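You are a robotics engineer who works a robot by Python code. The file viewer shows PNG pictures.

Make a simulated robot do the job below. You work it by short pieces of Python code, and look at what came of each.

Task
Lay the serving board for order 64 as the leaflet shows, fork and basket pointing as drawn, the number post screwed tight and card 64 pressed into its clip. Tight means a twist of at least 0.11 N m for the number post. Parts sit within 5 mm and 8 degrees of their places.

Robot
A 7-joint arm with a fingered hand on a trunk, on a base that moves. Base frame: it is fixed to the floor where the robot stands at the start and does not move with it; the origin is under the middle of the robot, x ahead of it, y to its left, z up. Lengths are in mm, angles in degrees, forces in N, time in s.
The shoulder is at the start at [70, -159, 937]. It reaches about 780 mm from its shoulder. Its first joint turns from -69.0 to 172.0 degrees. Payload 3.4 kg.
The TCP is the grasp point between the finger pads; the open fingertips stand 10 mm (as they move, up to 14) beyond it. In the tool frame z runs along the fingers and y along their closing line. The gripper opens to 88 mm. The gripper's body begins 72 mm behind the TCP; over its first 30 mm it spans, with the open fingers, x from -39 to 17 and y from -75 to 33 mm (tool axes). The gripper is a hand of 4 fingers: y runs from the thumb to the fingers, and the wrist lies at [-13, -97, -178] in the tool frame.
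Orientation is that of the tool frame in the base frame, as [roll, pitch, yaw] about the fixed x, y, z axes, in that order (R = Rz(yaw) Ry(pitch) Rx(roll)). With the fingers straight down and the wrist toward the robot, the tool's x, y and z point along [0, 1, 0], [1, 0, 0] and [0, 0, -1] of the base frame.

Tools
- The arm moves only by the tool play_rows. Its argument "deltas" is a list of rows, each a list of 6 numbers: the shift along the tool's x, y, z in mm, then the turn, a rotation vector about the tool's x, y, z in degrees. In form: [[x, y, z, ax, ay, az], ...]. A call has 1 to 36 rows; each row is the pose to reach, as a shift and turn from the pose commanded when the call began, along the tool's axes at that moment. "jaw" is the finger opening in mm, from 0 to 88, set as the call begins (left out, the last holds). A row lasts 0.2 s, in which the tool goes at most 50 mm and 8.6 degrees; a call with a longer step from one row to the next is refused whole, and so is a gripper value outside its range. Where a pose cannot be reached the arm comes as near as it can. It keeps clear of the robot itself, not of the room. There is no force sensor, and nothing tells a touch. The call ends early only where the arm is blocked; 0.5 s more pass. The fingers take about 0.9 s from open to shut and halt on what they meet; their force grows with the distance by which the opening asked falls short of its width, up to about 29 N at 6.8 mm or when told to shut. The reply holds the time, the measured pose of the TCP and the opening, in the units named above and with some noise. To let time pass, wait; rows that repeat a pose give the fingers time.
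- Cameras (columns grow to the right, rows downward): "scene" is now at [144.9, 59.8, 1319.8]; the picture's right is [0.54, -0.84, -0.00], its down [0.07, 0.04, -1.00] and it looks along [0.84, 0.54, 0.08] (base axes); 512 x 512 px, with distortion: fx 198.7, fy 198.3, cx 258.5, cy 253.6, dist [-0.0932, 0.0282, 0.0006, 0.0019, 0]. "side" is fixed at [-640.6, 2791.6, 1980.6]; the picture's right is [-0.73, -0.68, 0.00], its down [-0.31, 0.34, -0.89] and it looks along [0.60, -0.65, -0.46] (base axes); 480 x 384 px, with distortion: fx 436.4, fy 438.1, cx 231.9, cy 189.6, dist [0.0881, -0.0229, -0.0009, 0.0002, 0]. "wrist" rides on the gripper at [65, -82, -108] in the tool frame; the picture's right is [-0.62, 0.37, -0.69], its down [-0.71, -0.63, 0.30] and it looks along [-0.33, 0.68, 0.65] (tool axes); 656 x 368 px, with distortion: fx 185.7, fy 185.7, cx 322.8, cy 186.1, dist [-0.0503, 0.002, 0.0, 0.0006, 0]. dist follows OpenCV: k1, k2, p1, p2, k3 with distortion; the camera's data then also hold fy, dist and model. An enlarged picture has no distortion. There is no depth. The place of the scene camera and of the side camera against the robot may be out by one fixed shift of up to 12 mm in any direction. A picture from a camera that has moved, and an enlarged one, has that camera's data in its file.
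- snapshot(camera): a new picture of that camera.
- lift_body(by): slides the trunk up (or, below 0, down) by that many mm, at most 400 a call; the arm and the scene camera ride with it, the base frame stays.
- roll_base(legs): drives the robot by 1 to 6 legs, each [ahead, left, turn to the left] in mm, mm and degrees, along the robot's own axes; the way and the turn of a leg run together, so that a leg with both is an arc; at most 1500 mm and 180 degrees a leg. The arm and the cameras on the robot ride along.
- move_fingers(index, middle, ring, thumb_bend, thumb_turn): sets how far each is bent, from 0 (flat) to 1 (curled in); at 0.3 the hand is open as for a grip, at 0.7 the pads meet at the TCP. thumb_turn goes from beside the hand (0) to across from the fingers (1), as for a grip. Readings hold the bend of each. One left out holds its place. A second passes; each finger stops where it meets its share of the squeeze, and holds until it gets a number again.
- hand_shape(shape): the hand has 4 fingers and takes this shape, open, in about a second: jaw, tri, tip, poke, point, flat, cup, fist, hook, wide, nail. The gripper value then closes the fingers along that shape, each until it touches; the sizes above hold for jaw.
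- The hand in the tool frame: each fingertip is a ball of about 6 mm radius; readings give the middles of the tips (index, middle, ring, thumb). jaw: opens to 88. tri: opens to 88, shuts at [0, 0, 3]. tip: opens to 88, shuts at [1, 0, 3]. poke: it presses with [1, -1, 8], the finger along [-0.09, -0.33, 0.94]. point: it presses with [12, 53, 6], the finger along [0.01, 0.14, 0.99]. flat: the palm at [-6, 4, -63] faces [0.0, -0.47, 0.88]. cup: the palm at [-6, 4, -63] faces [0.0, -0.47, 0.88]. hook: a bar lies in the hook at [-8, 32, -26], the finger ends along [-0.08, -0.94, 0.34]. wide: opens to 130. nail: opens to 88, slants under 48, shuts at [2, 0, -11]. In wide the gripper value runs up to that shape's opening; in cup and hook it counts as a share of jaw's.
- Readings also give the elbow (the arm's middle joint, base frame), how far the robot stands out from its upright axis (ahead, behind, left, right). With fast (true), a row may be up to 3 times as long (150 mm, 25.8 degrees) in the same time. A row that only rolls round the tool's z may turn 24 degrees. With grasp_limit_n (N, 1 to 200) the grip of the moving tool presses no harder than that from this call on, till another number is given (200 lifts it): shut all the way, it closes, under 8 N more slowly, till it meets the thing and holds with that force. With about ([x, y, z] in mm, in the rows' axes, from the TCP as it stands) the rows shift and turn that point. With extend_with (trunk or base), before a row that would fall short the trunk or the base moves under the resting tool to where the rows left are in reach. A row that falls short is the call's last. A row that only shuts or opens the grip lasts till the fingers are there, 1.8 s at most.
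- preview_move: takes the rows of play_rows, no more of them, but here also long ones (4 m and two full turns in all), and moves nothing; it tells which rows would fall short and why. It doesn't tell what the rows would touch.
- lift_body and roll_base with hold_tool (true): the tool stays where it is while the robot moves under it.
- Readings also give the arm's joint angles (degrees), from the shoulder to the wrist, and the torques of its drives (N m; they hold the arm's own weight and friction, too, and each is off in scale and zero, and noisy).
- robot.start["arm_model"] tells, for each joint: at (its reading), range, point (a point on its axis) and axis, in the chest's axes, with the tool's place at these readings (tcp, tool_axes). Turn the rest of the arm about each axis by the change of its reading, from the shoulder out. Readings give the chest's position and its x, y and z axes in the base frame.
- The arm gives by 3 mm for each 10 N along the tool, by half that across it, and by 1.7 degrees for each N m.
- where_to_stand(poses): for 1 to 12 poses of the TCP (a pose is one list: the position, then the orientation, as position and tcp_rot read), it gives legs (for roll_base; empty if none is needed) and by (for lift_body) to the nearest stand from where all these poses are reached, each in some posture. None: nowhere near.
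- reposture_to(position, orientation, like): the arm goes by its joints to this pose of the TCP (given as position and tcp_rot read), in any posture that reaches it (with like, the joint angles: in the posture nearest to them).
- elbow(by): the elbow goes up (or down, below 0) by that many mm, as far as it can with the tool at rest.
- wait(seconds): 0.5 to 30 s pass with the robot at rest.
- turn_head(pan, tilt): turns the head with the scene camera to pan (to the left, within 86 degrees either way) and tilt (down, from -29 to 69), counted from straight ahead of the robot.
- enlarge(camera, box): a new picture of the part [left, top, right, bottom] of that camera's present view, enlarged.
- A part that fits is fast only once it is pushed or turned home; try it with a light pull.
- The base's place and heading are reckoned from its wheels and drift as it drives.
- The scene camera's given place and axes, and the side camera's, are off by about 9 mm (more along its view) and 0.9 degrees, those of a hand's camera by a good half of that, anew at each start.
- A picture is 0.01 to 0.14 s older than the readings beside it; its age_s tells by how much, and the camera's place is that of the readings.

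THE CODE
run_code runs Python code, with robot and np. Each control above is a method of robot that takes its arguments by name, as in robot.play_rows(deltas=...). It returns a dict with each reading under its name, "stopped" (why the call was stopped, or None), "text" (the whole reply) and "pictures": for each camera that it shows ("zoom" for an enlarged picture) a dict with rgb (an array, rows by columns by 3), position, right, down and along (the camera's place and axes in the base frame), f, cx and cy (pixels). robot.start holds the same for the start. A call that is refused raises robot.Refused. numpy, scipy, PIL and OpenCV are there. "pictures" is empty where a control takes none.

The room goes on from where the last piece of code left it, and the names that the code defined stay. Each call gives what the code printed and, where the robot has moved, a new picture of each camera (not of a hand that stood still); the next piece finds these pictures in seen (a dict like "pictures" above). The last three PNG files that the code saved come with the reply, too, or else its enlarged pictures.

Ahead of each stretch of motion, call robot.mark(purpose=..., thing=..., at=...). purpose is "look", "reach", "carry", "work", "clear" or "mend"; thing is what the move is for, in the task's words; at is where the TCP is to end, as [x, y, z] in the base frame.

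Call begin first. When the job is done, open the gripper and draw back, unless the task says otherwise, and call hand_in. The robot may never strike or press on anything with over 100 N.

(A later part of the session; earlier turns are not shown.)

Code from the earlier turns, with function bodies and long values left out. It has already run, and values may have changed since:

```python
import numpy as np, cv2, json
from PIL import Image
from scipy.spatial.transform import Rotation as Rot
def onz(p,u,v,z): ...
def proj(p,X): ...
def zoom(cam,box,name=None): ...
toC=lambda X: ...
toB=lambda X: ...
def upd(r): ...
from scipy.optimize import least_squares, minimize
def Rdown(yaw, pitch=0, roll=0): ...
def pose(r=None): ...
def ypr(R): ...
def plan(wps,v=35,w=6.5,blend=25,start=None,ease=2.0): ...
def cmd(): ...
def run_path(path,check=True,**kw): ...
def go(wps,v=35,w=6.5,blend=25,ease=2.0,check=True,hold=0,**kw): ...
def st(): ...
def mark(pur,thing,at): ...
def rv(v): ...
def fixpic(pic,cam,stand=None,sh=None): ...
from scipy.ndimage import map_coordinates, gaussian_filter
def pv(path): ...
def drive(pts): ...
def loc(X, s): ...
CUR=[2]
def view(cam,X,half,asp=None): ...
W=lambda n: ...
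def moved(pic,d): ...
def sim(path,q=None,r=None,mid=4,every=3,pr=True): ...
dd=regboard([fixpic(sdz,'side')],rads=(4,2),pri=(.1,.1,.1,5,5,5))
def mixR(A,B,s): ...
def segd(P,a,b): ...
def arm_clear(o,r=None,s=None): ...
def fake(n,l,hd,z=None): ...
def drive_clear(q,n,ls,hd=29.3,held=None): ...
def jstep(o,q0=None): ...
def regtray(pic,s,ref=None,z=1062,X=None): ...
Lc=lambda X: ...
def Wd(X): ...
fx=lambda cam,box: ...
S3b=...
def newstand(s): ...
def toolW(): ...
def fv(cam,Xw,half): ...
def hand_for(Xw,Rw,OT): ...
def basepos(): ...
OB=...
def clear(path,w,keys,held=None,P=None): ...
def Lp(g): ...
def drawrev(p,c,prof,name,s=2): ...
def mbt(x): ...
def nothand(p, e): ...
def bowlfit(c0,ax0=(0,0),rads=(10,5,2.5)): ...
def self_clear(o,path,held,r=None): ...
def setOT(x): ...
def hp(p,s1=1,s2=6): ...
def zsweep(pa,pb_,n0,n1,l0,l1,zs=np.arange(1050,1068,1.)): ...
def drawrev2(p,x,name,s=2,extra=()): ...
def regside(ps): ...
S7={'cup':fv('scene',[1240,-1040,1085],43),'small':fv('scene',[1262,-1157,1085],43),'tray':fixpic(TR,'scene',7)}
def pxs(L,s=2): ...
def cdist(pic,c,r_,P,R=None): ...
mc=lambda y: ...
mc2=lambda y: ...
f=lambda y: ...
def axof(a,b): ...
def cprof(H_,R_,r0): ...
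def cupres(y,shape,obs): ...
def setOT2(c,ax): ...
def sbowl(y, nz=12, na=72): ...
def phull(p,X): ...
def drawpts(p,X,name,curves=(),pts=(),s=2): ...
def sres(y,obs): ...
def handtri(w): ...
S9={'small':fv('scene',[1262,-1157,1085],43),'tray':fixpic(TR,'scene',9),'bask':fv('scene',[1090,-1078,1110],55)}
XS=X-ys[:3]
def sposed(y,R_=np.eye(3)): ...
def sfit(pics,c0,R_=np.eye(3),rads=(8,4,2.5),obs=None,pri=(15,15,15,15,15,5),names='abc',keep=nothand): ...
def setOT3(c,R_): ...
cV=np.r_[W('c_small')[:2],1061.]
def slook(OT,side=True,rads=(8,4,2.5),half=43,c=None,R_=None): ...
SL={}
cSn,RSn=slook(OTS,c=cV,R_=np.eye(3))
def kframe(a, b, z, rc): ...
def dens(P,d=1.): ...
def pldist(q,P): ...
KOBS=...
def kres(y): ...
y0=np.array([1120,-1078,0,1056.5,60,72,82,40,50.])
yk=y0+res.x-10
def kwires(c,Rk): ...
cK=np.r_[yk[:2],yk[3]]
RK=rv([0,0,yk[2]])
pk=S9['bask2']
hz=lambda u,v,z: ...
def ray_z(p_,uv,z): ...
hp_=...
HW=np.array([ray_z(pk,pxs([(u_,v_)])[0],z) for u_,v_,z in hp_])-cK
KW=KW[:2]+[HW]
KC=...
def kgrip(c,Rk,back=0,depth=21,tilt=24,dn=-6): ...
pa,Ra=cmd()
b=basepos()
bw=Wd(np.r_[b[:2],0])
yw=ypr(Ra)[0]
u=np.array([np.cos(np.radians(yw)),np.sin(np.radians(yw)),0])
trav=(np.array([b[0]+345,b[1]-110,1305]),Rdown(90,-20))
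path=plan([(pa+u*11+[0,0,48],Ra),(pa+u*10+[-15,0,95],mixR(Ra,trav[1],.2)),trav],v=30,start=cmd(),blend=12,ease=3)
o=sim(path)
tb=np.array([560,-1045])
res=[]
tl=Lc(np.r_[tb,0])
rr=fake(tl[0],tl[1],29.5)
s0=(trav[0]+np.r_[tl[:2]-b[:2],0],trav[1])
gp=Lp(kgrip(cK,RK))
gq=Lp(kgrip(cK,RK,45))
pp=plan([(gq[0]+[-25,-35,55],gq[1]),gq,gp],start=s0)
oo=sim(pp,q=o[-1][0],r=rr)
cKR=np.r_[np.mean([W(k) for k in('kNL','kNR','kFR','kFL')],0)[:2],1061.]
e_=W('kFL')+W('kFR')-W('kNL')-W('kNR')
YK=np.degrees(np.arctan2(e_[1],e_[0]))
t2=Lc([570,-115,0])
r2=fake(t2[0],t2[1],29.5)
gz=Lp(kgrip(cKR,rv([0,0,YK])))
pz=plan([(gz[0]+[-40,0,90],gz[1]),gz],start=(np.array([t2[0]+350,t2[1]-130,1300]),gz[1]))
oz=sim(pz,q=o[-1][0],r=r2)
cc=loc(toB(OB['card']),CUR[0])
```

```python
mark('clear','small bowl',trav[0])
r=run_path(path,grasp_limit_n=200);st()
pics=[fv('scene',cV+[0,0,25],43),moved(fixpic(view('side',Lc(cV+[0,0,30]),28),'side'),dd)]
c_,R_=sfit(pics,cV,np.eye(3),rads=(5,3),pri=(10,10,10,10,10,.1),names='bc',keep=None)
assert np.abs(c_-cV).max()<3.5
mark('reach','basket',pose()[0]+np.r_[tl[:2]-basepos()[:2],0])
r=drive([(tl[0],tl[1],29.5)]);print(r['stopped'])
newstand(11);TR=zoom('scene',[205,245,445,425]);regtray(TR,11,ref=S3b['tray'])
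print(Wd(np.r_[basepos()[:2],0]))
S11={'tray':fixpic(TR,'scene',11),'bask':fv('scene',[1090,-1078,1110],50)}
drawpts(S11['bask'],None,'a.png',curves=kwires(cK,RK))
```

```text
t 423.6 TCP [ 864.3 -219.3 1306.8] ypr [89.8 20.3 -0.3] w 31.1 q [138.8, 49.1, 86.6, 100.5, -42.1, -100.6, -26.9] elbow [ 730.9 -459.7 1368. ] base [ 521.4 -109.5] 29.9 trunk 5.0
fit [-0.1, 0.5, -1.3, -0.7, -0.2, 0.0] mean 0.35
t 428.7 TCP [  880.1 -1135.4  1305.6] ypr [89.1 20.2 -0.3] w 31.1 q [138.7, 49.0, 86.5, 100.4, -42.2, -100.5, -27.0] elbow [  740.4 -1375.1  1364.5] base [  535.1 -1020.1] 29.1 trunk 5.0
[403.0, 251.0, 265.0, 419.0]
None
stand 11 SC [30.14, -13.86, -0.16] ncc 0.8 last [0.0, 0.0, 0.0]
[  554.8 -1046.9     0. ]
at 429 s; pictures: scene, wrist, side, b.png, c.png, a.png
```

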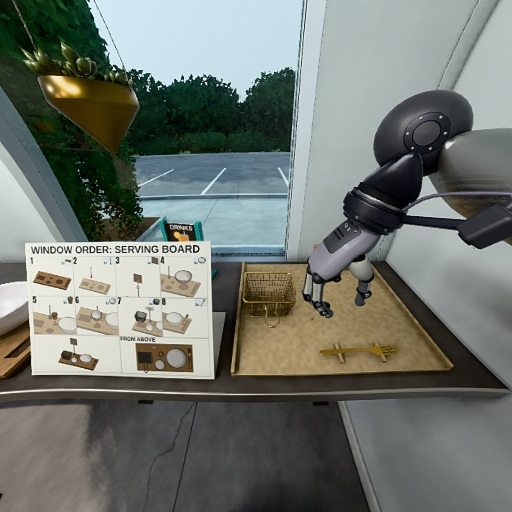

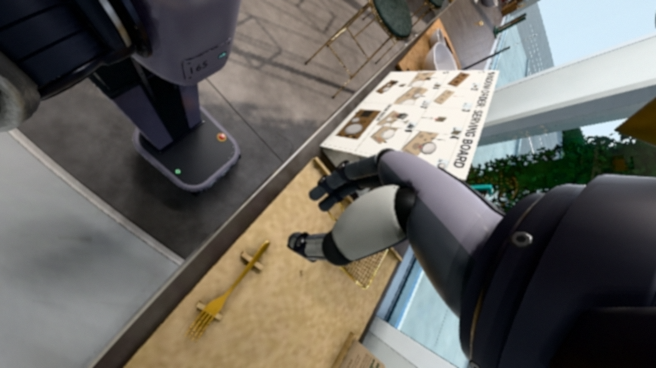

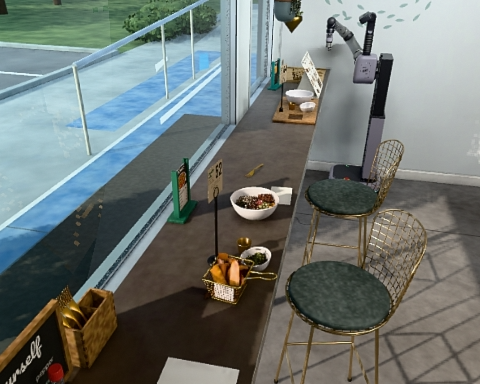

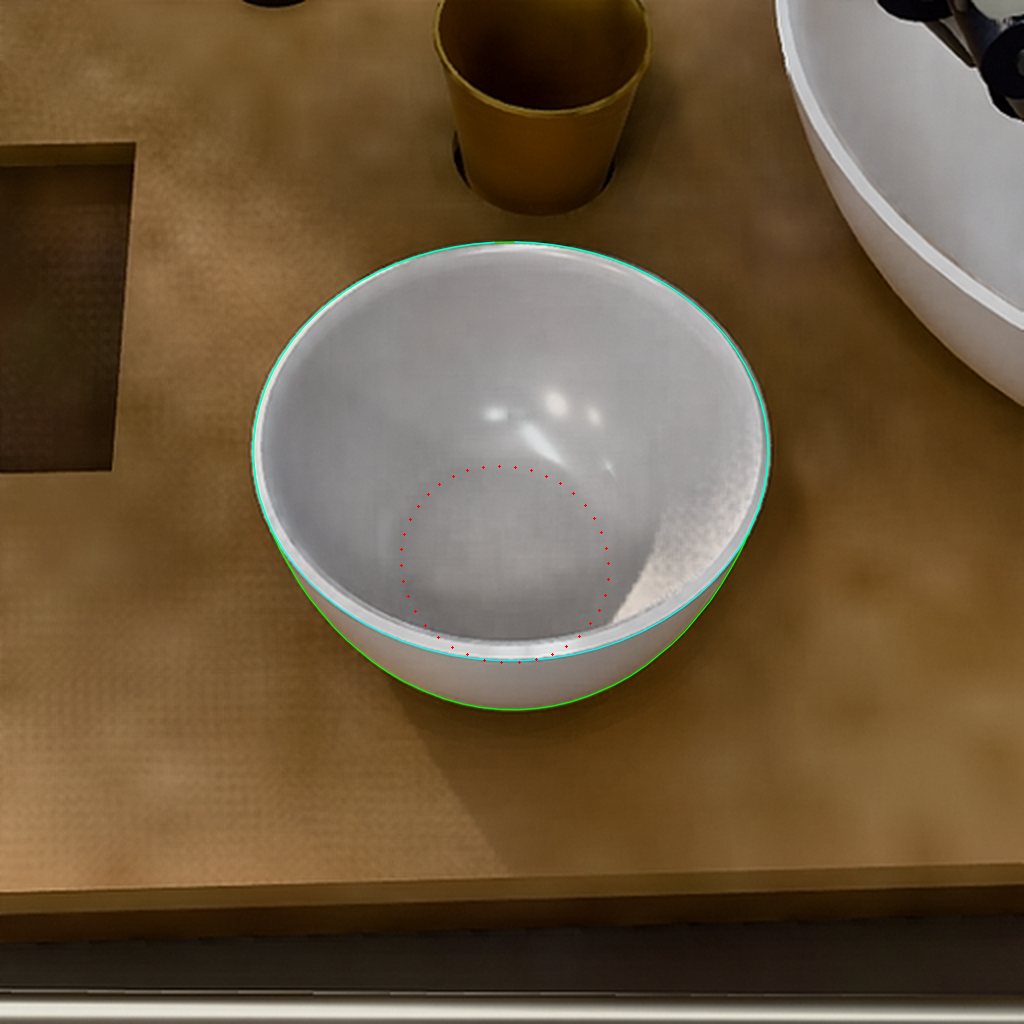

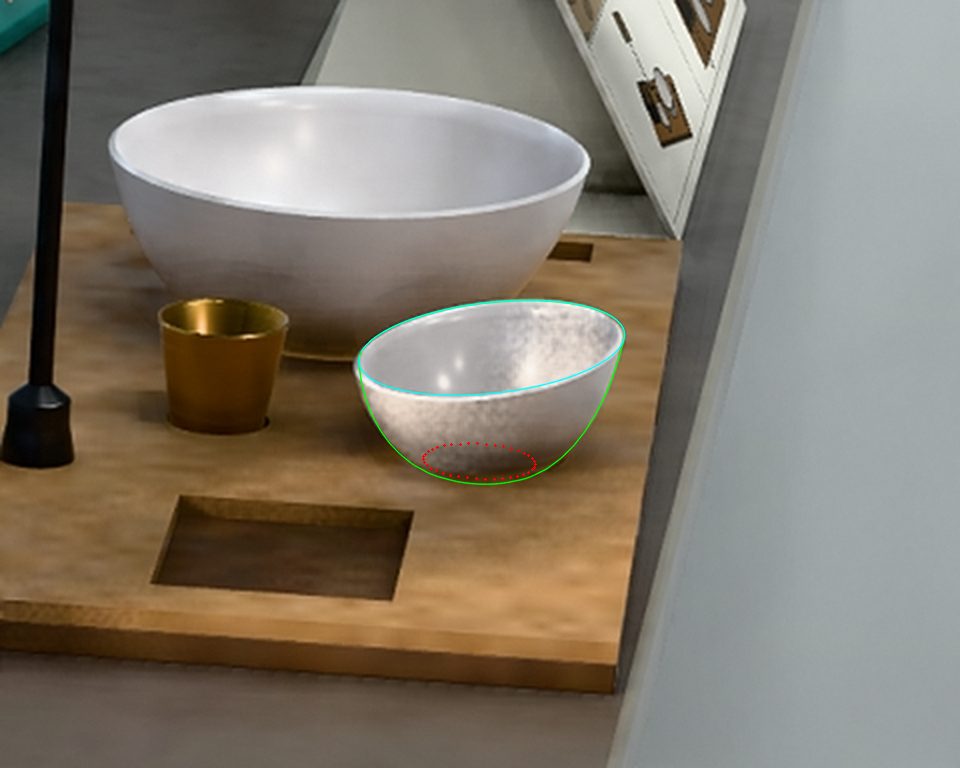

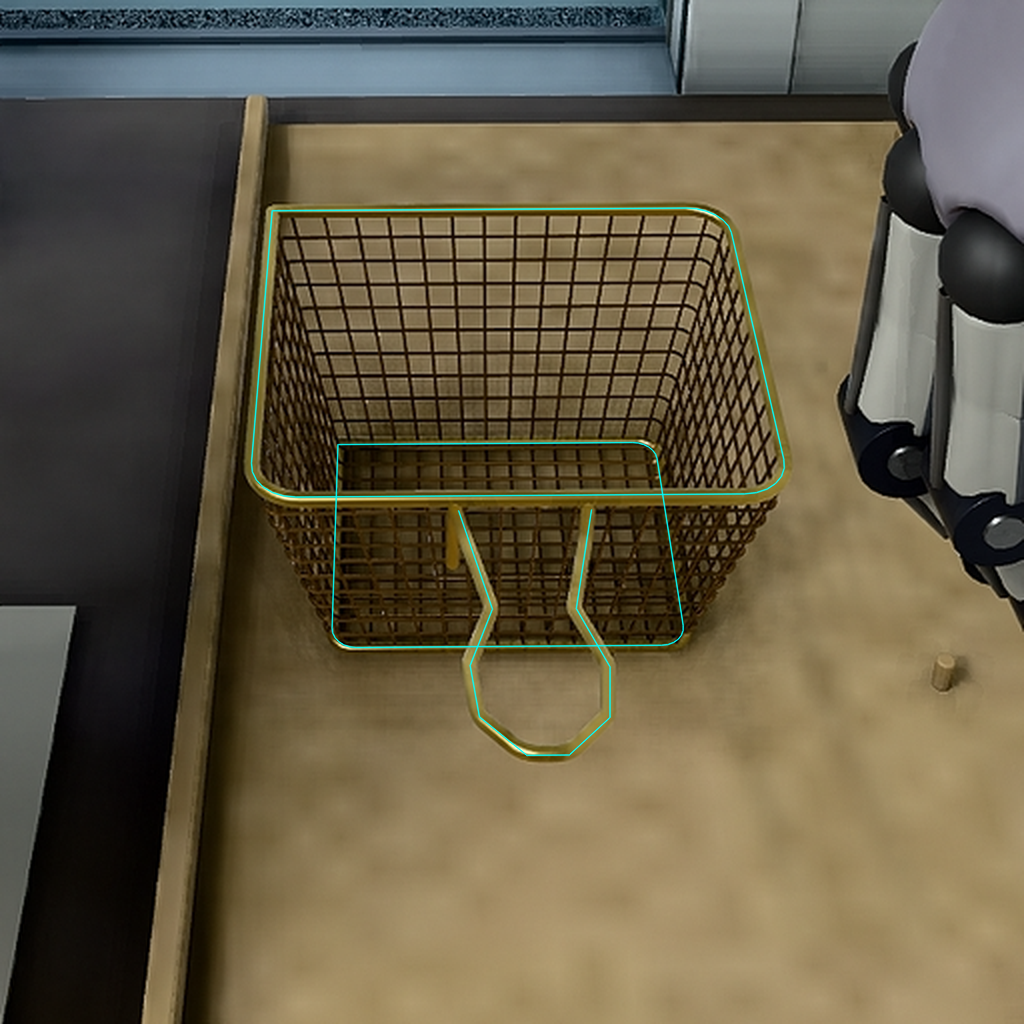

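```python
gp=Lp(kgrip(cK,RK));gq=Lp(kgrip(cK,RK,45))
p1=plan([(gq[0]+[-25,-45,55],gq[1]),gq],v=32,start=cmd(),blend=18,ease=2)
path=plan([(gq[0]+[-25,-45,55],gq[1]),(gq[0]+[0,0,6],gq[1]),gp],v=27,start=cmd(),blend=14,ease=4);o=sim(path)
t=pv(path);print(len(path),t,jstep(o),arm_clear(o));clear(path,34,['bask','leaf'],P=handtri(34))
assert t.startswith('every row') and min(arm_clear(o))>35
mark('reach','basket',gp[0])
r=run_path(path,jaw=35);st();print(r['fingertips'],pose()[0]-gp[0])
pw=fx('wrist',[60,110,440,367]);pc=fv('scene',cK+[-20,0,50],50)
drawpts(pw,None,'a.png',curves=kwires(cK,RK));drawpts(pc,None,'b.png',curves=kwires(cK,RK))
```

```text
0 [ 139.   49.   86.  100.  -42. -100.  -27.] 0.0 el [  744. -1373.  1365.] wr [  894. -1163.  1505.]
3 [136.  42.  82.  94. -45. -96. -31.] 0.0 el [  767. -1349.  1371.] wr [  934. -1137.  1488.]
6 [130.  30.  78.  81. -48. -93. -37.] 0.0 el [  805. -1299.  1372.] wr [  997. -1095.  1460.]
9 [124.  16.  75.  61. -50. -92. -45.] 0.0 el [  840. -1232.  1360.] wr [ 1061. -1053.  1433.]
12 [116.   1.  72.  40. -50. -92. -52.] 0.0 el [  862. -1160.  1327.] wr [ 1104. -1007.  1390.]
15 [111.   1.  70.  42. -51. -85. -52.] 0.0 el [  871. -1159.  1304.] wr [1114. -997. 1334.]
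17 [111.   2.  69.  45. -51. -83. -51.] 0.0 el [  872. -1165.  1301.] wr [1114. -999. 1322.]
18 every row is in reach 9.5 [293, 284, 269, 248, 225, 203, 182, 162, 144, 128, 115, 98, 78, 59, 55, 54, 55, 55]
bask [158, 150, 137, 121, 106, 95, 87, 82, 77, 73, 65, 48, 31, 22, 14, 15, 14, 14]
leaf [202, 193, 178, 157, 134, 112, 92, 77, 64, 54, 52, 55, 53, 47, 53, 58, 58, 58]
t 433.4 TCP [1102.2 -982.2 1120.6] ypr [90.3 24.1  0.2] w 33.9 q [108.5, 2.8, 74.6, 44.9, -57.0, -85.1, -49.9] elbow [  874.6 -1166.1  1292.7] base [  535.2 -1020. ] 29.1 trunk 5.0
[[6.5, 23.0, 3.6], [-7.0, 24.0, 4.6], [-21.0, -5.4, -46.6], [0.3, -24.2, 3.0]] [1.3 1.  0.7]
at 433 s; pictures: scene, wrist, side, a.png, b.png
```

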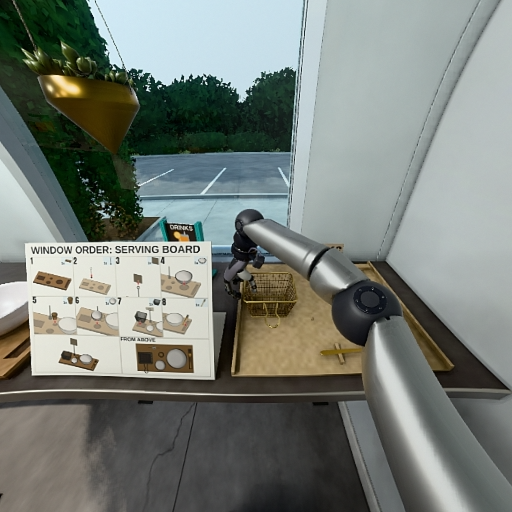

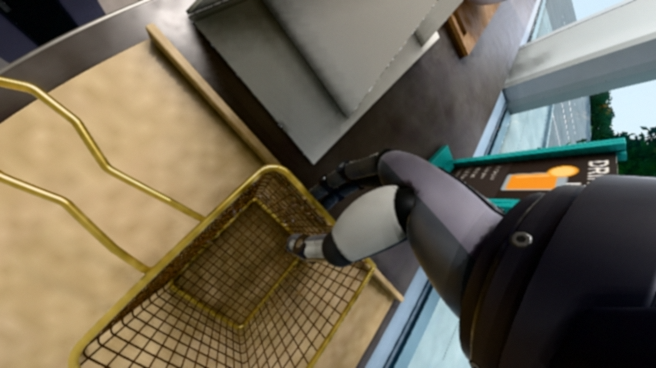

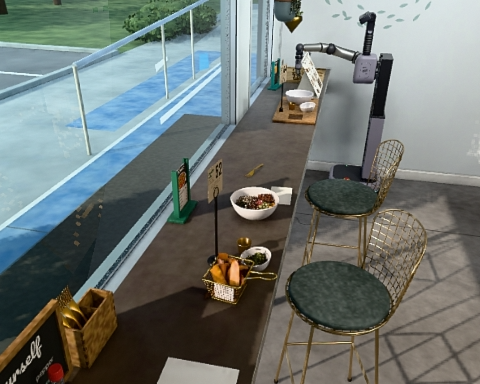

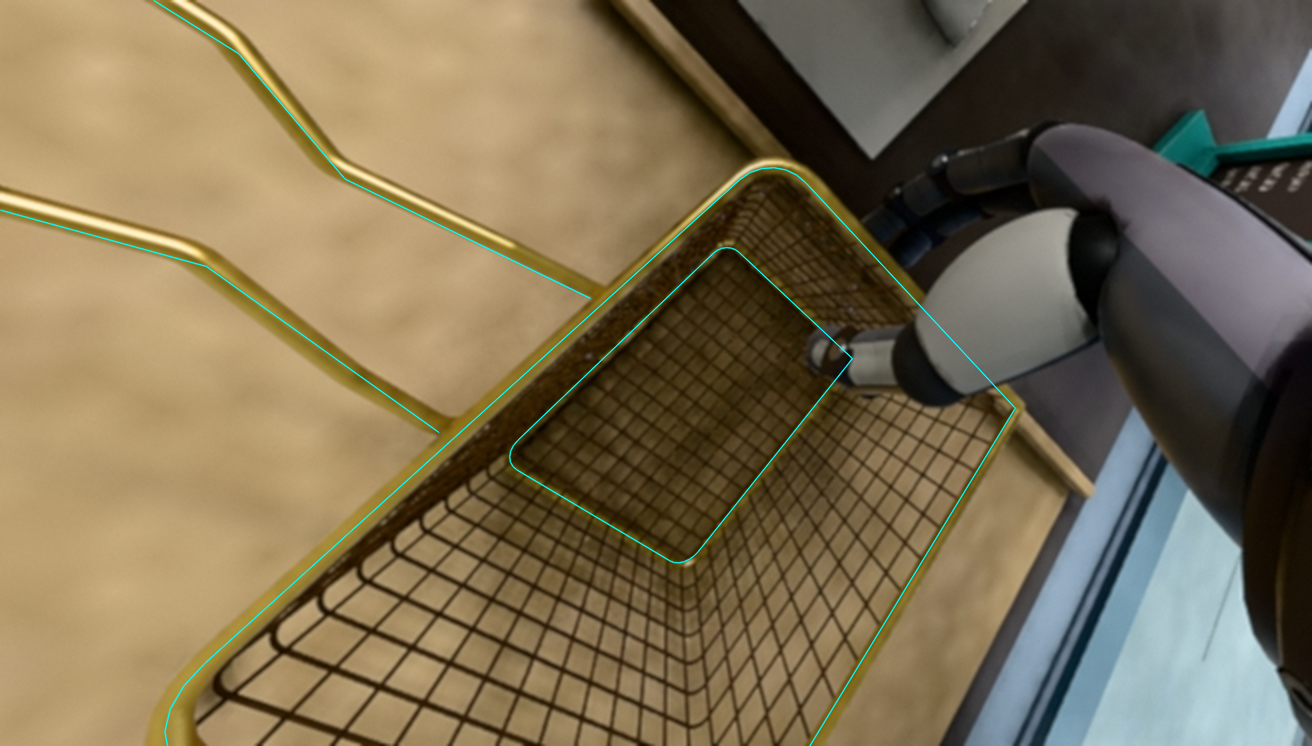

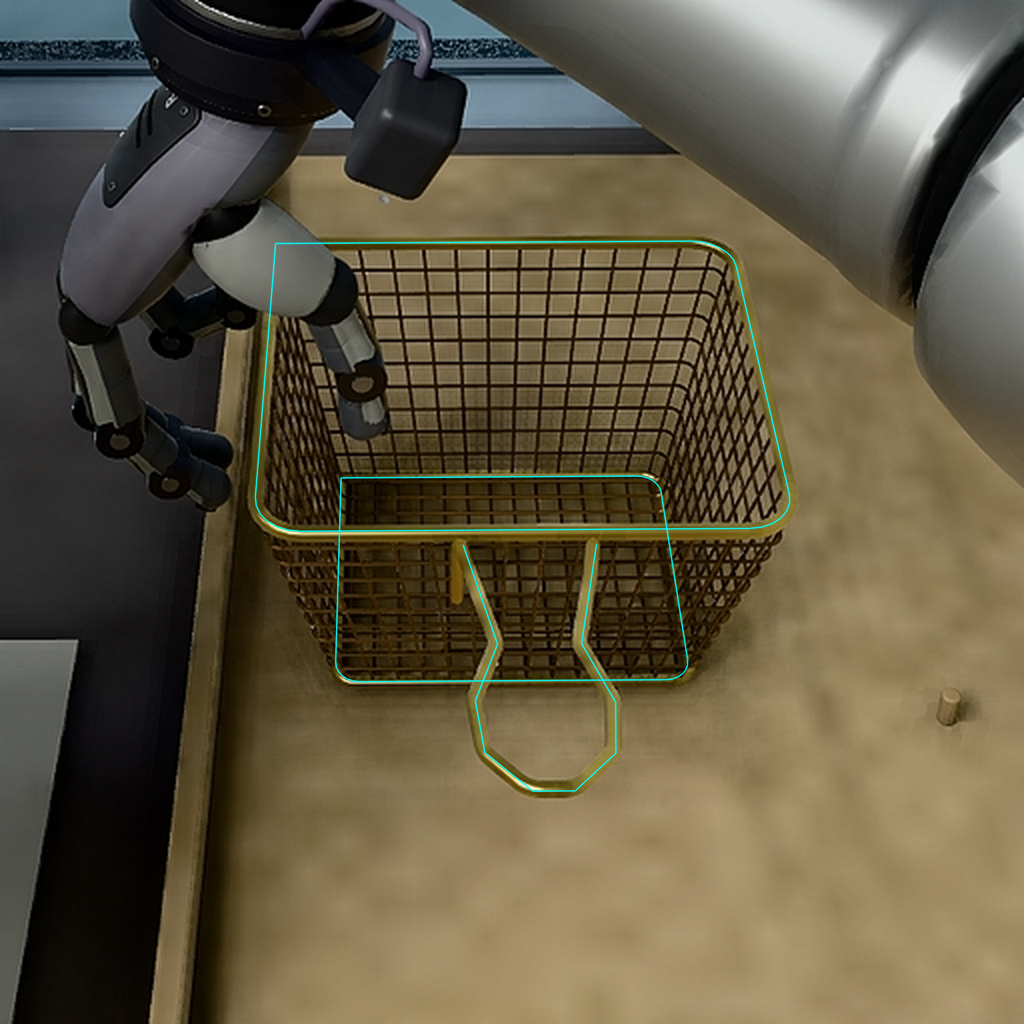

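```python
def wirepts(p_,Pw,rad,dia,mask=None):
    P=dens(Pw,5.);T=np.gradient(P,axis=0);uv=proj(p_,toB(P));t=proj(p_,toB(P+T*.1))-uv;t/=np.linalg.norm(t,axis=1)[:,None]+1e-9;n=np.c_[t[:,1],-t[:,0]]
    dep=(toB(P)-p_['position'])@p_['along'];hw=dia/2*p_['f']/dep;rp=rad*p_['f']/dep
    g=gaussian_filter(p_['rgb'].astype(float),(.7,.7,0));gold=(g[...,1]-g[...,2]-1.2*(g[...,0]-g[...,1]))/(g[...,1]+25)
    Hh,Ww=gold.shape;out=[]
    for i in range(len(P)):
        m=rp[i]+2*hw[i]+2
        if dep[i]<30 or not(m<uv[i,0]<Ww-m and m<uv[i,1]<Hh-m): continue
        k=np.arange(-rp[i],rp[i]+.01,.25)
        def S(img,off):
            return np.mean([map_coordinates(img,[uv[i,1]+(k+off)*n[i,1]+j*t[i,1],uv[i,0]+(k+off)*n[i,0]+j*t[i,0]],order=1) for j in(-3,-1.5,0,1.5,3)],0)
        inn=np.mean([S(gold,a*hw[i]) for a in(-.7,-.35,0,.35,.7)],0);sc=inn-(S(gold,-1.5*hw[i])+S(gold,1.5*hw[i]))/2
        ed=sum(np.sqrt(sum((S(g[...,c],s*hw[i]+.8)-S(g[...,c],s*hw[i]-.8))**2 for c in range(3))) for s in(-1,1))
        tot=sc+np.minimum(ed,80)/400;j=tot.argmax()
        if 0<j<len(k)-1 and sc[j]>.04 and inn[j]>.15: out.append(uv[i]+k[j]*n[i])
    return np.array(out).reshape(-1,2)
def kfit(pics,c0,R_,rads=(6,3,1.5),names='abc',use=(0,2)):
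    y=np.zeros(6);cen=np.array([0,0,60.])
    def pose_(y): Rk=rv(y[3:])@R_;return c0+y[:3]+R_@cen-Rk@cen,Rk
    for rad in rads:
        Wn=kwires(*pose_(y));E=[[wirepts(p_,Wn[k],rad,(4.6,3,4)[k]) for k in use] for p_ in pics]
        def f(d):
            Wn=kwires(*pose_(y+d-10));out=[]
            for p_,e in zip(pics,E):
                s_=np.linalg.norm(toC(p_['position'])-c0-[0,0,70])/p_['f']
                for k,ee in zip(use,e):
                    if len(ee): out.append(pldist(proj(p_,toB(Wn[k])),ee)*s_/.5)
            return np.r_[np.concatenate(out),(y+d-10)/15]
        res=least_squares(f,np.full(6,10.),diff_step=.01,loss='cauchy',f_scale=max(1,rad/2),max_nfev=30);y=y+res.x-10
    c,Rk=pose_(y);print('basket',c,'rot',np.degrees(Rot.from_matrix(Rk).as_rotvec()).round(1),'med',(np.median(abs(res.fun))*.5).round(2),[[len(a) for a in e] for e in E])
    for p_,nm,e in zip(pics,names,E):
        drawpts(p_,None,nm+'.png',curves=kwires(c,Rk),pts=[dens(np.array([W(k) for k in('kNL','kNR','kFR','kFL','kNL')]),3)] if c[1]>-300 else [])
    return c,Rk
cK0,RK0=kfit([pw,pc],cK,RK,rads=(3,1.5))
r=upd(robot.play_rows(deltas=[[0]*6],jaw=0,grasp_limit_n=18));st();print(r['fingertips'])
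pw=fx('wrist',[60,110,440,367]);pc=fv('scene',cK+[-20,0,50],50)
cKn,RKn=kfit([pw,pc],cK0,RK0,rads=(8,4,2))
```

```text
basket [ 1126.8 -1075.2  1058.1] rot [ 0.7 -0.3 -0.1] med 0.46 [[61, 20], [89, 40]]
t 435.3 TCP [1102.4 -982.2 1120.2] ypr [90.2 24.   0.1] w 0.1 q [108.5, 2.9, 74.6, 45.0, -57.0, -85.0, -49.9] elbow [  875.9 -1168.8  1291.8] base [  535.2 -1020. ] 29.1 trunk 5.0
[[6.9, 3.0, 2.9], [-10.7, 3.1, 1.6], [-20.4, -6.3, -49.7], [-0.8, -6.8, 2.0]]
basket [ 1127.4 -1076.4  1058.3] rot [ 0.7 -0.2 -0.4] med 0.49 [[60, 24], [87, 39]]
at 435 s; pictures: scene, wrist, side, a.png, b.png
```

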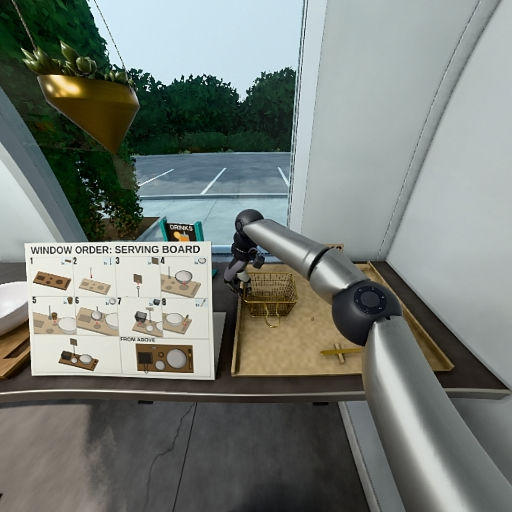

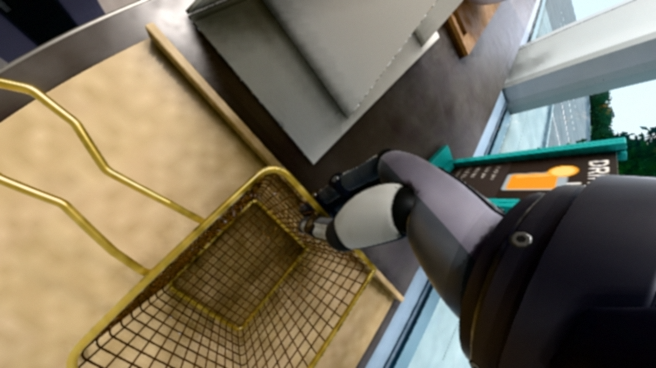

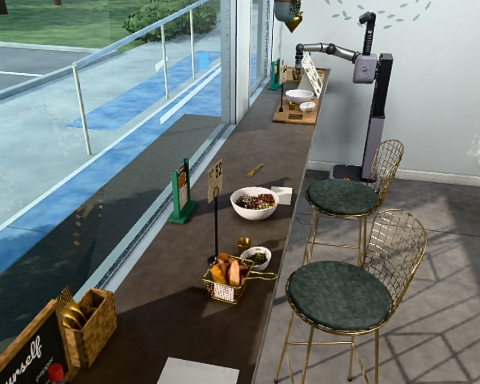

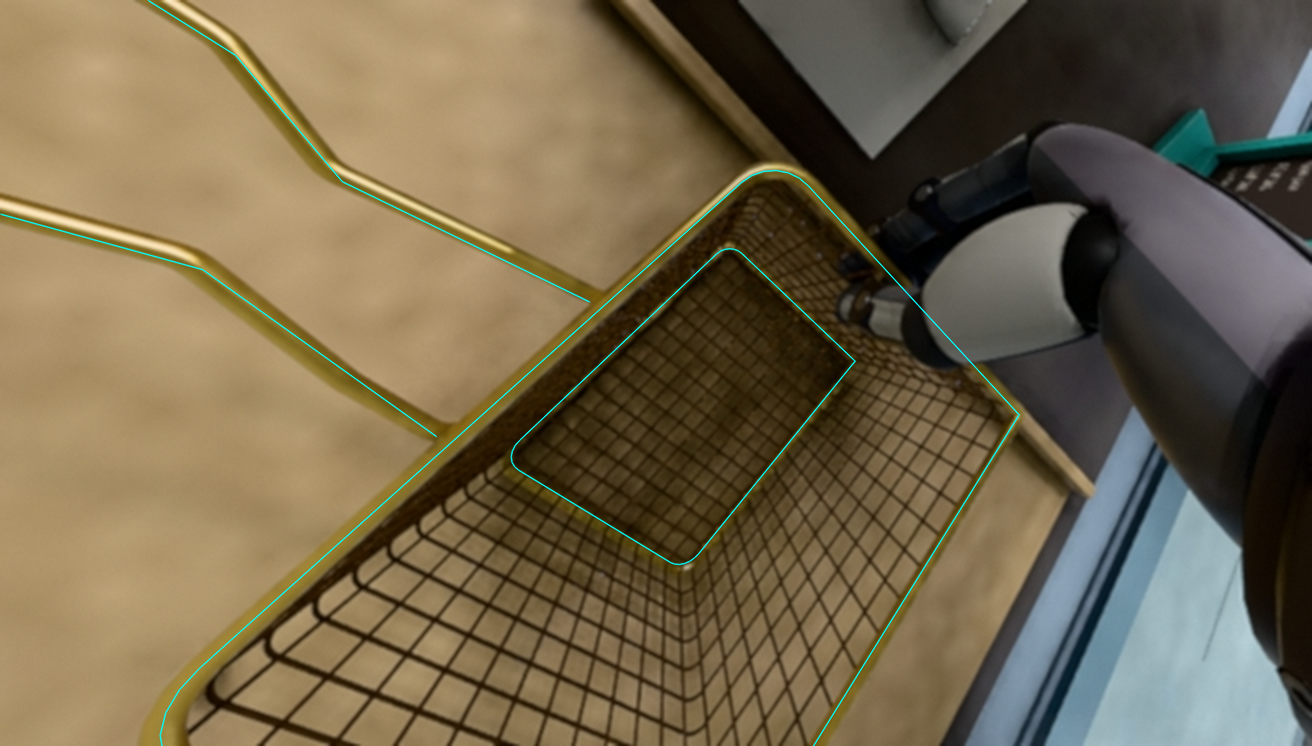

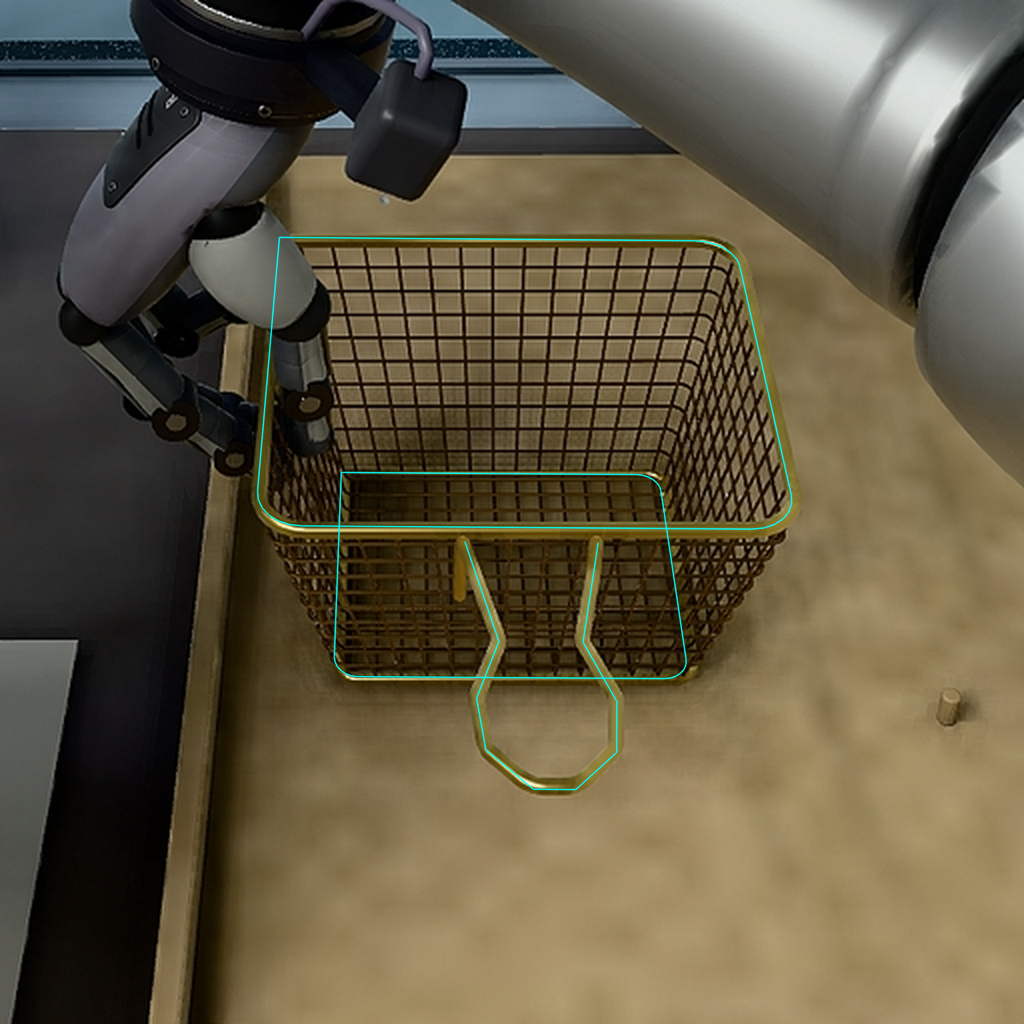

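```python
cKt=np.array([1126.5,-1076.2,1056.8]);KB=(RK0.T@(cKt-cK0),RK0.T@RK)
ktrue=lambda c,Rk:(c+Rk@KB[0],Rk@KB[1])
OTK=setOT3(cKn,RKn)
mark('carry','basket',cmd()[0]+[-8,-8,35])
pa,Ra=cmd();r=go([(pa+[0,-1,12],Ra),(pa+[-8,-8,35],Ra)],v=11,blend=6);print(r['fingertips'])
def klook(OT,rads=(8,4,2),side=False,half=50,c=None,R_=None):
    pT,RT=toolW()
    if c is None: c=pT+RT@OT[0];R_=RT@OT[1]
    pics=[fx('wrist',[60,110,440,367]),fv('scene',c+[-20,0,50],half)];SL['p']=pics
    cn,Rn=kfit(pics,c,R_,rads=rads);print('change',cn-c,np.degrees(Rot.from_matrix(Rn@R_.T).as_rotvec()).round(1))
    if side: drawpts(moved(fixpic(view('side',Lc(c+[-20,0,40]),28),'side'),dd),None,'c.png',curves=kwires(cn,Rn),pts=[dens(np.array([W(k) for k in('kNL','kNR','kFR','kFL','kNL')]),3)])
    return cn,Rn
cKn,RKn=klook(OTK,rads=(12,6,3,2))
```

```text
t 436.9 TCP [1093.2 -991.9 1155.2] ypr [90.2 23.9  0.1] w 0.0 q [112.5, 4.6, 75.1, 46.6, -55.0, -88.0, -49.3] elbow [  869.1 -1175.   1311.3] base [  535.2 -1020. ] 29.1 trunk 5.0
[[3.2, 4.7, 2.5], [-7.5, 3.6, 2.7], [-21.3, -3.3, -54.8], [0.5, -7.0, 2.5]]
basket [ 1108.6 -1085.1  1093.4] rot [ 0.5 -0.4 -9. ] med 0.37 [[63, 23], [89, 40]]
change [-9.5  0.8  0.2] [-0.3 -0.1 -8.5]
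at 437 s; pictures: scene, wrist, side, a.png, b.png
```

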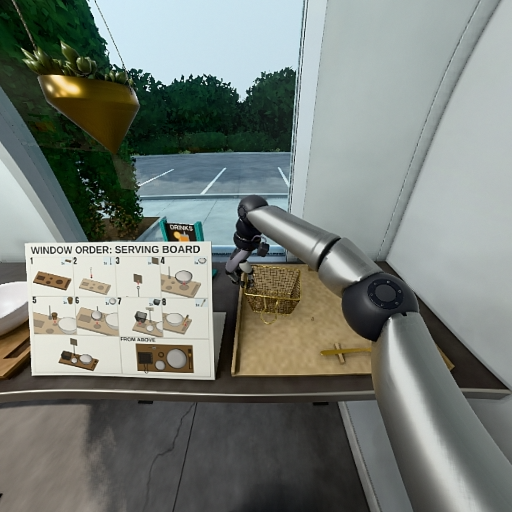

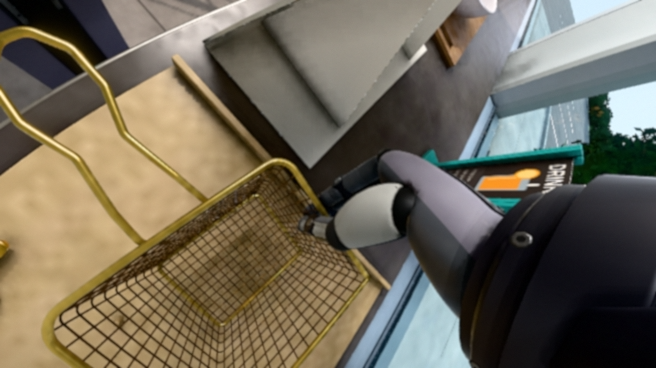

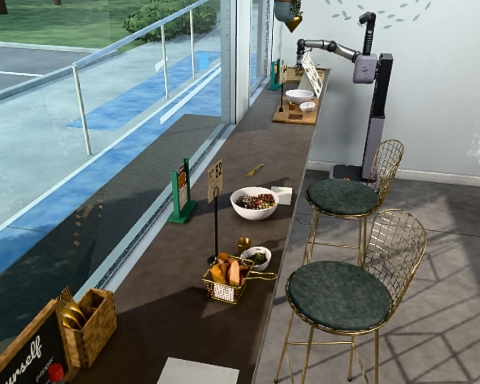

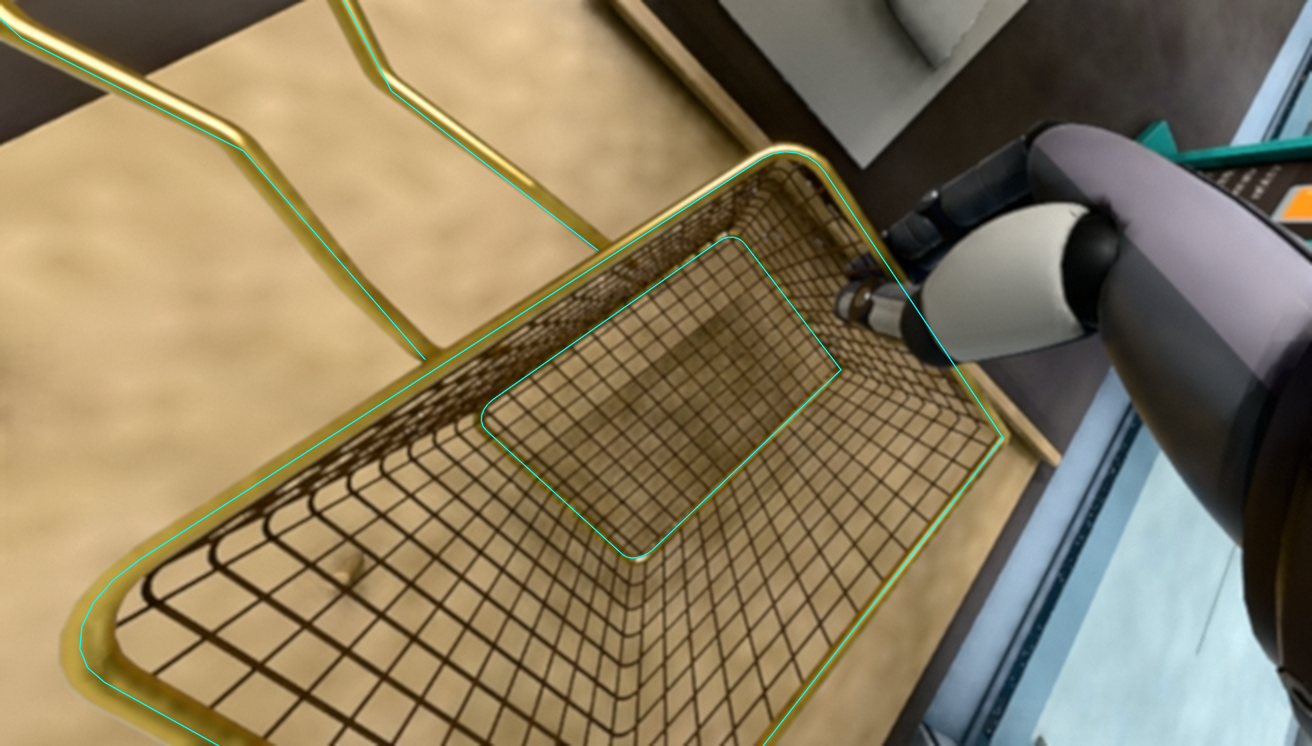

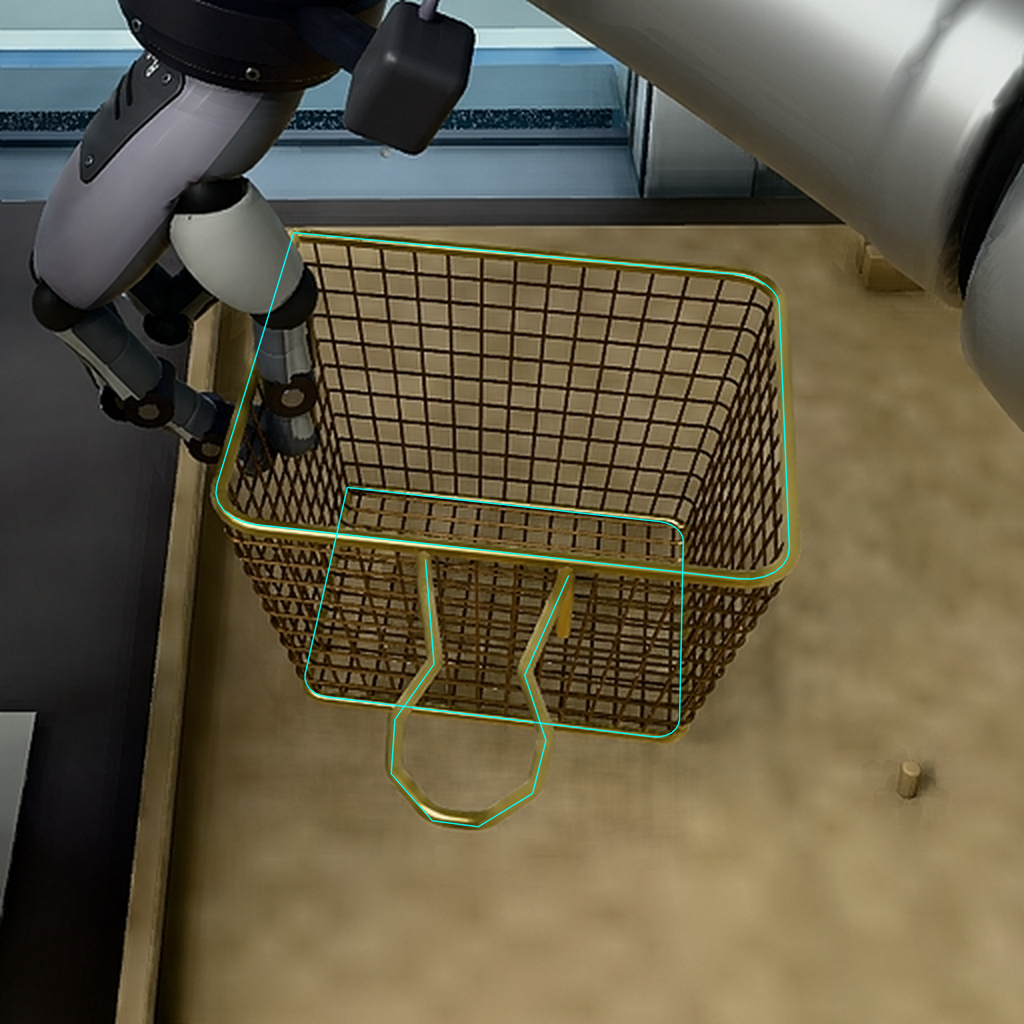

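```python
OTK=setOT3(cKn,RKn);heldK=OTK[0]+KC@OTK[1].T;b=basepos();bw=Wd(np.r_[b[:2],0])
RKg=rv([0,0,YK])@KB[1].T
gt=hand_for(np.array([bw[0]+350,bw[1]-200,1235]),RKg,OTK)
g1=hand_for(cKn+[-35,-45,55],mixR(RKn,RKg,.3),OTK)
path=plan([g1,gt],v=24,w=4,start=cmd(),blend=20,ease=3);o=sim(path);t=pv(path);print(len(path),t,jstep(o),'self',self_clear(o,path,heldK),'leafarm',min(arm_clear(o)));clear(path,2,['leaf'],held=heldK,P=handtri(2))
res=[];tb=np.array([560,-125])
for t_ in np.linspace(0,1,14):
    c=Lc(np.r_[bw[:2]+(tb-bw[:2])*t_,0]);res.append(drive_clear(o[-1][0],c[0],[c[1]],29.5,held=heldK)[0].tolist())
print(res,(gt[0]+heldK@gt[1].T).min(0)-np.r_[b[:2],0])
assert t.startswith('every row') and np.min(res)>45 and min(self_clear(o,path,heldK))>30
mark('carry','basket',gt[0])
r=run_path(path);st();print(r['fingertips'],r['stands out'])
cKn,RKn=klook(OTK,rads=(10,5,2.5),half=85)
```

```text
0 [113.   5.  75.  48. -55. -88. -49.] 0.0 el [  868. -1180.  1315.] wr [ 1104. -1010.  1360.]
3 [119.  14.  75.  59. -52. -90. -48.] 0.0 el [  853. -1221.  1341.] wr [ 1078. -1041.  1398.]
6 [127.  25.  75.  75. -49. -91. -46.] 0.0 el [  823. -1276.  1364.] wr [ 1030. -1079.  1431.]
9 [134.  36.  76.  89. -46. -94. -43.] 0.0 el [  786. -1323.  1375.] wr [  976. -1115.  1458.]
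12 [141.  46.  77.  98. -42. -99. -42.] 0.0 el [  748. -1361.  1375.] wr [  921. -1151.  1485.]
15 [ 144.   50.   78.  102.  -39. -102.  -42.] 0.0 el [  730. -1377.  1372.] wr [  894. -1169.  1499.]
16 every row is in reach 6.1 self [100, 99, 97, 94, 91, 91, 91, 89, 87, 82, 70, 57, 46, 36, 31, 30] leafarm 67
leaf [55, 57, 62, 59, 61, 68, 78, 89, 105, 123, 143, 164, 186, 204, 215, 219]
[[289, 203], [242, 152], [207, 111], [188, 67], [186, 59], [187, 57], [187, 57], [187, 58], [187, 58], [187, 58], [190, 58], [202, 63], [223, 109], [238, 166]] [ 201.7 -270.4 1235.7]
Traceback (most recent call last):
  File "code200", line 10, in <module>
    assert t.startswith('every row') and np.min(res)>45 and min(self_clear(o,path,heldK))>30
           ^^^^^^^^^^^^^^^^^^^^^^^^^^^^^^^^^^^^^^^^^^^^^^^^^^^^^^^^^^^^^^^^^^^^^^^^^^^^^^^^^
AssertionError
at 437 s; pictures: scene, wrist, side
```

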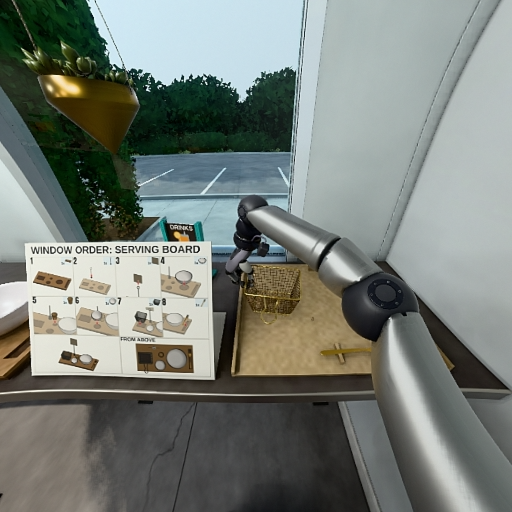

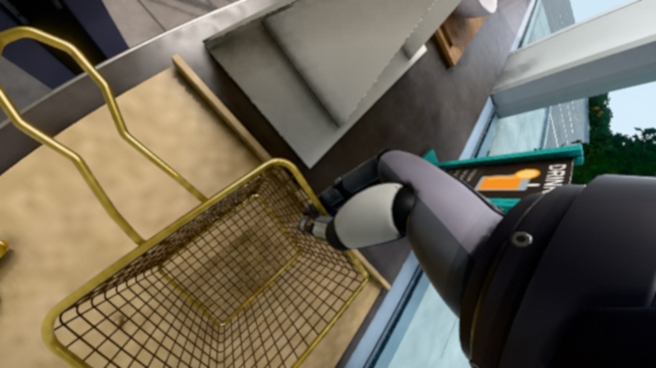

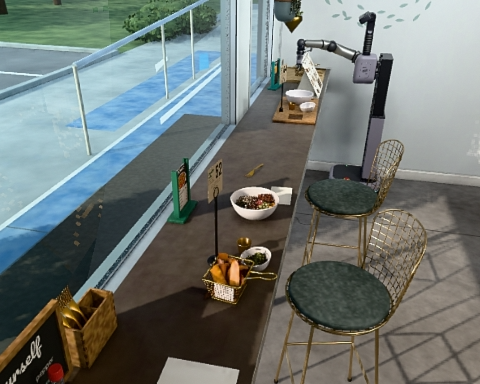

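```python
gt=hand_for(np.array([bw[0]+355,bw[1]-145,1245]),RKg,OTK)
g1=hand_for(cKn+[-35,-40,58],mixR(RKn,RKg,.3),OTK)
path=plan([g1,gt],v=24,w=4,start=cmd(),blend=20,ease=3);o=sim(path,pr=False);t=pv(path);print(len(path),t,jstep(o),'self',self_clear(o,path,heldK),'leafarm',min(arm_clear(o)));clear(path,2,['leaf'],held=heldK,P=handtri(2))
res=[];tb=np.array([555,-125])
for t_ in np.linspace(0,1,14):
    c=Lc(np.r_[bw[:2]+(tb-bw[:2])*t_,0]);res.append(drive_clear(o[-1][0],c[0],[c[1]],29.5,held=heldK)[0].tolist())
print(np.min(res,0))
assert t.startswith('every row') and np.min(res)>45 and min(self_clear(o,path,heldK))>35
mark('carry','basket',gt[0])
r=run_path(path);st();print(r['fingertips'],r['stands out'])
cKn,RKn=klook(OTK,rads=(10,5,2.5),half=85)
```

```text
16 every row is in reach 5.4 self [100, 99, 97, 94, 90, 90, 90, 90, 89, 86, 82, 72, 63, 55, 51, 50] leafarm 67
leaf [55, 56, 59, 56, 55, 56, 61, 67, 78, 93, 110, 129, 150, 167, 177, 180]
[192  60]
t 440.9 TCP [  882.  -1099.6  1307.5] ypr [100.8  23.7   0.3] w 0.0 q [137.4, 40.5, 87.7, 96.8, -40.6, -101.7, -34.1] elbow [  761.9 -1338.1  1380.7] base [  535.2 -1020. ] 29.1 trunk 5.0
[[8.0, 3.4, 2.8], [-5.9, 4.1, 2.9], [-20.6, -3.0, -54.6], [0.5, -7.0, 2.5]] [411.0, 251.0, 266.0, 385.0]
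basket [  911.9 -1191.8  1247.2] rot [-3.9  3.4  5.4] med 0.6 [[30, 1], [43, 6]]
change [ 3.1 -0.1  1.7] [-4.7  3.4  3.9]
at 441 s; pictures: scene, wrist, side, a.png, b.png
```

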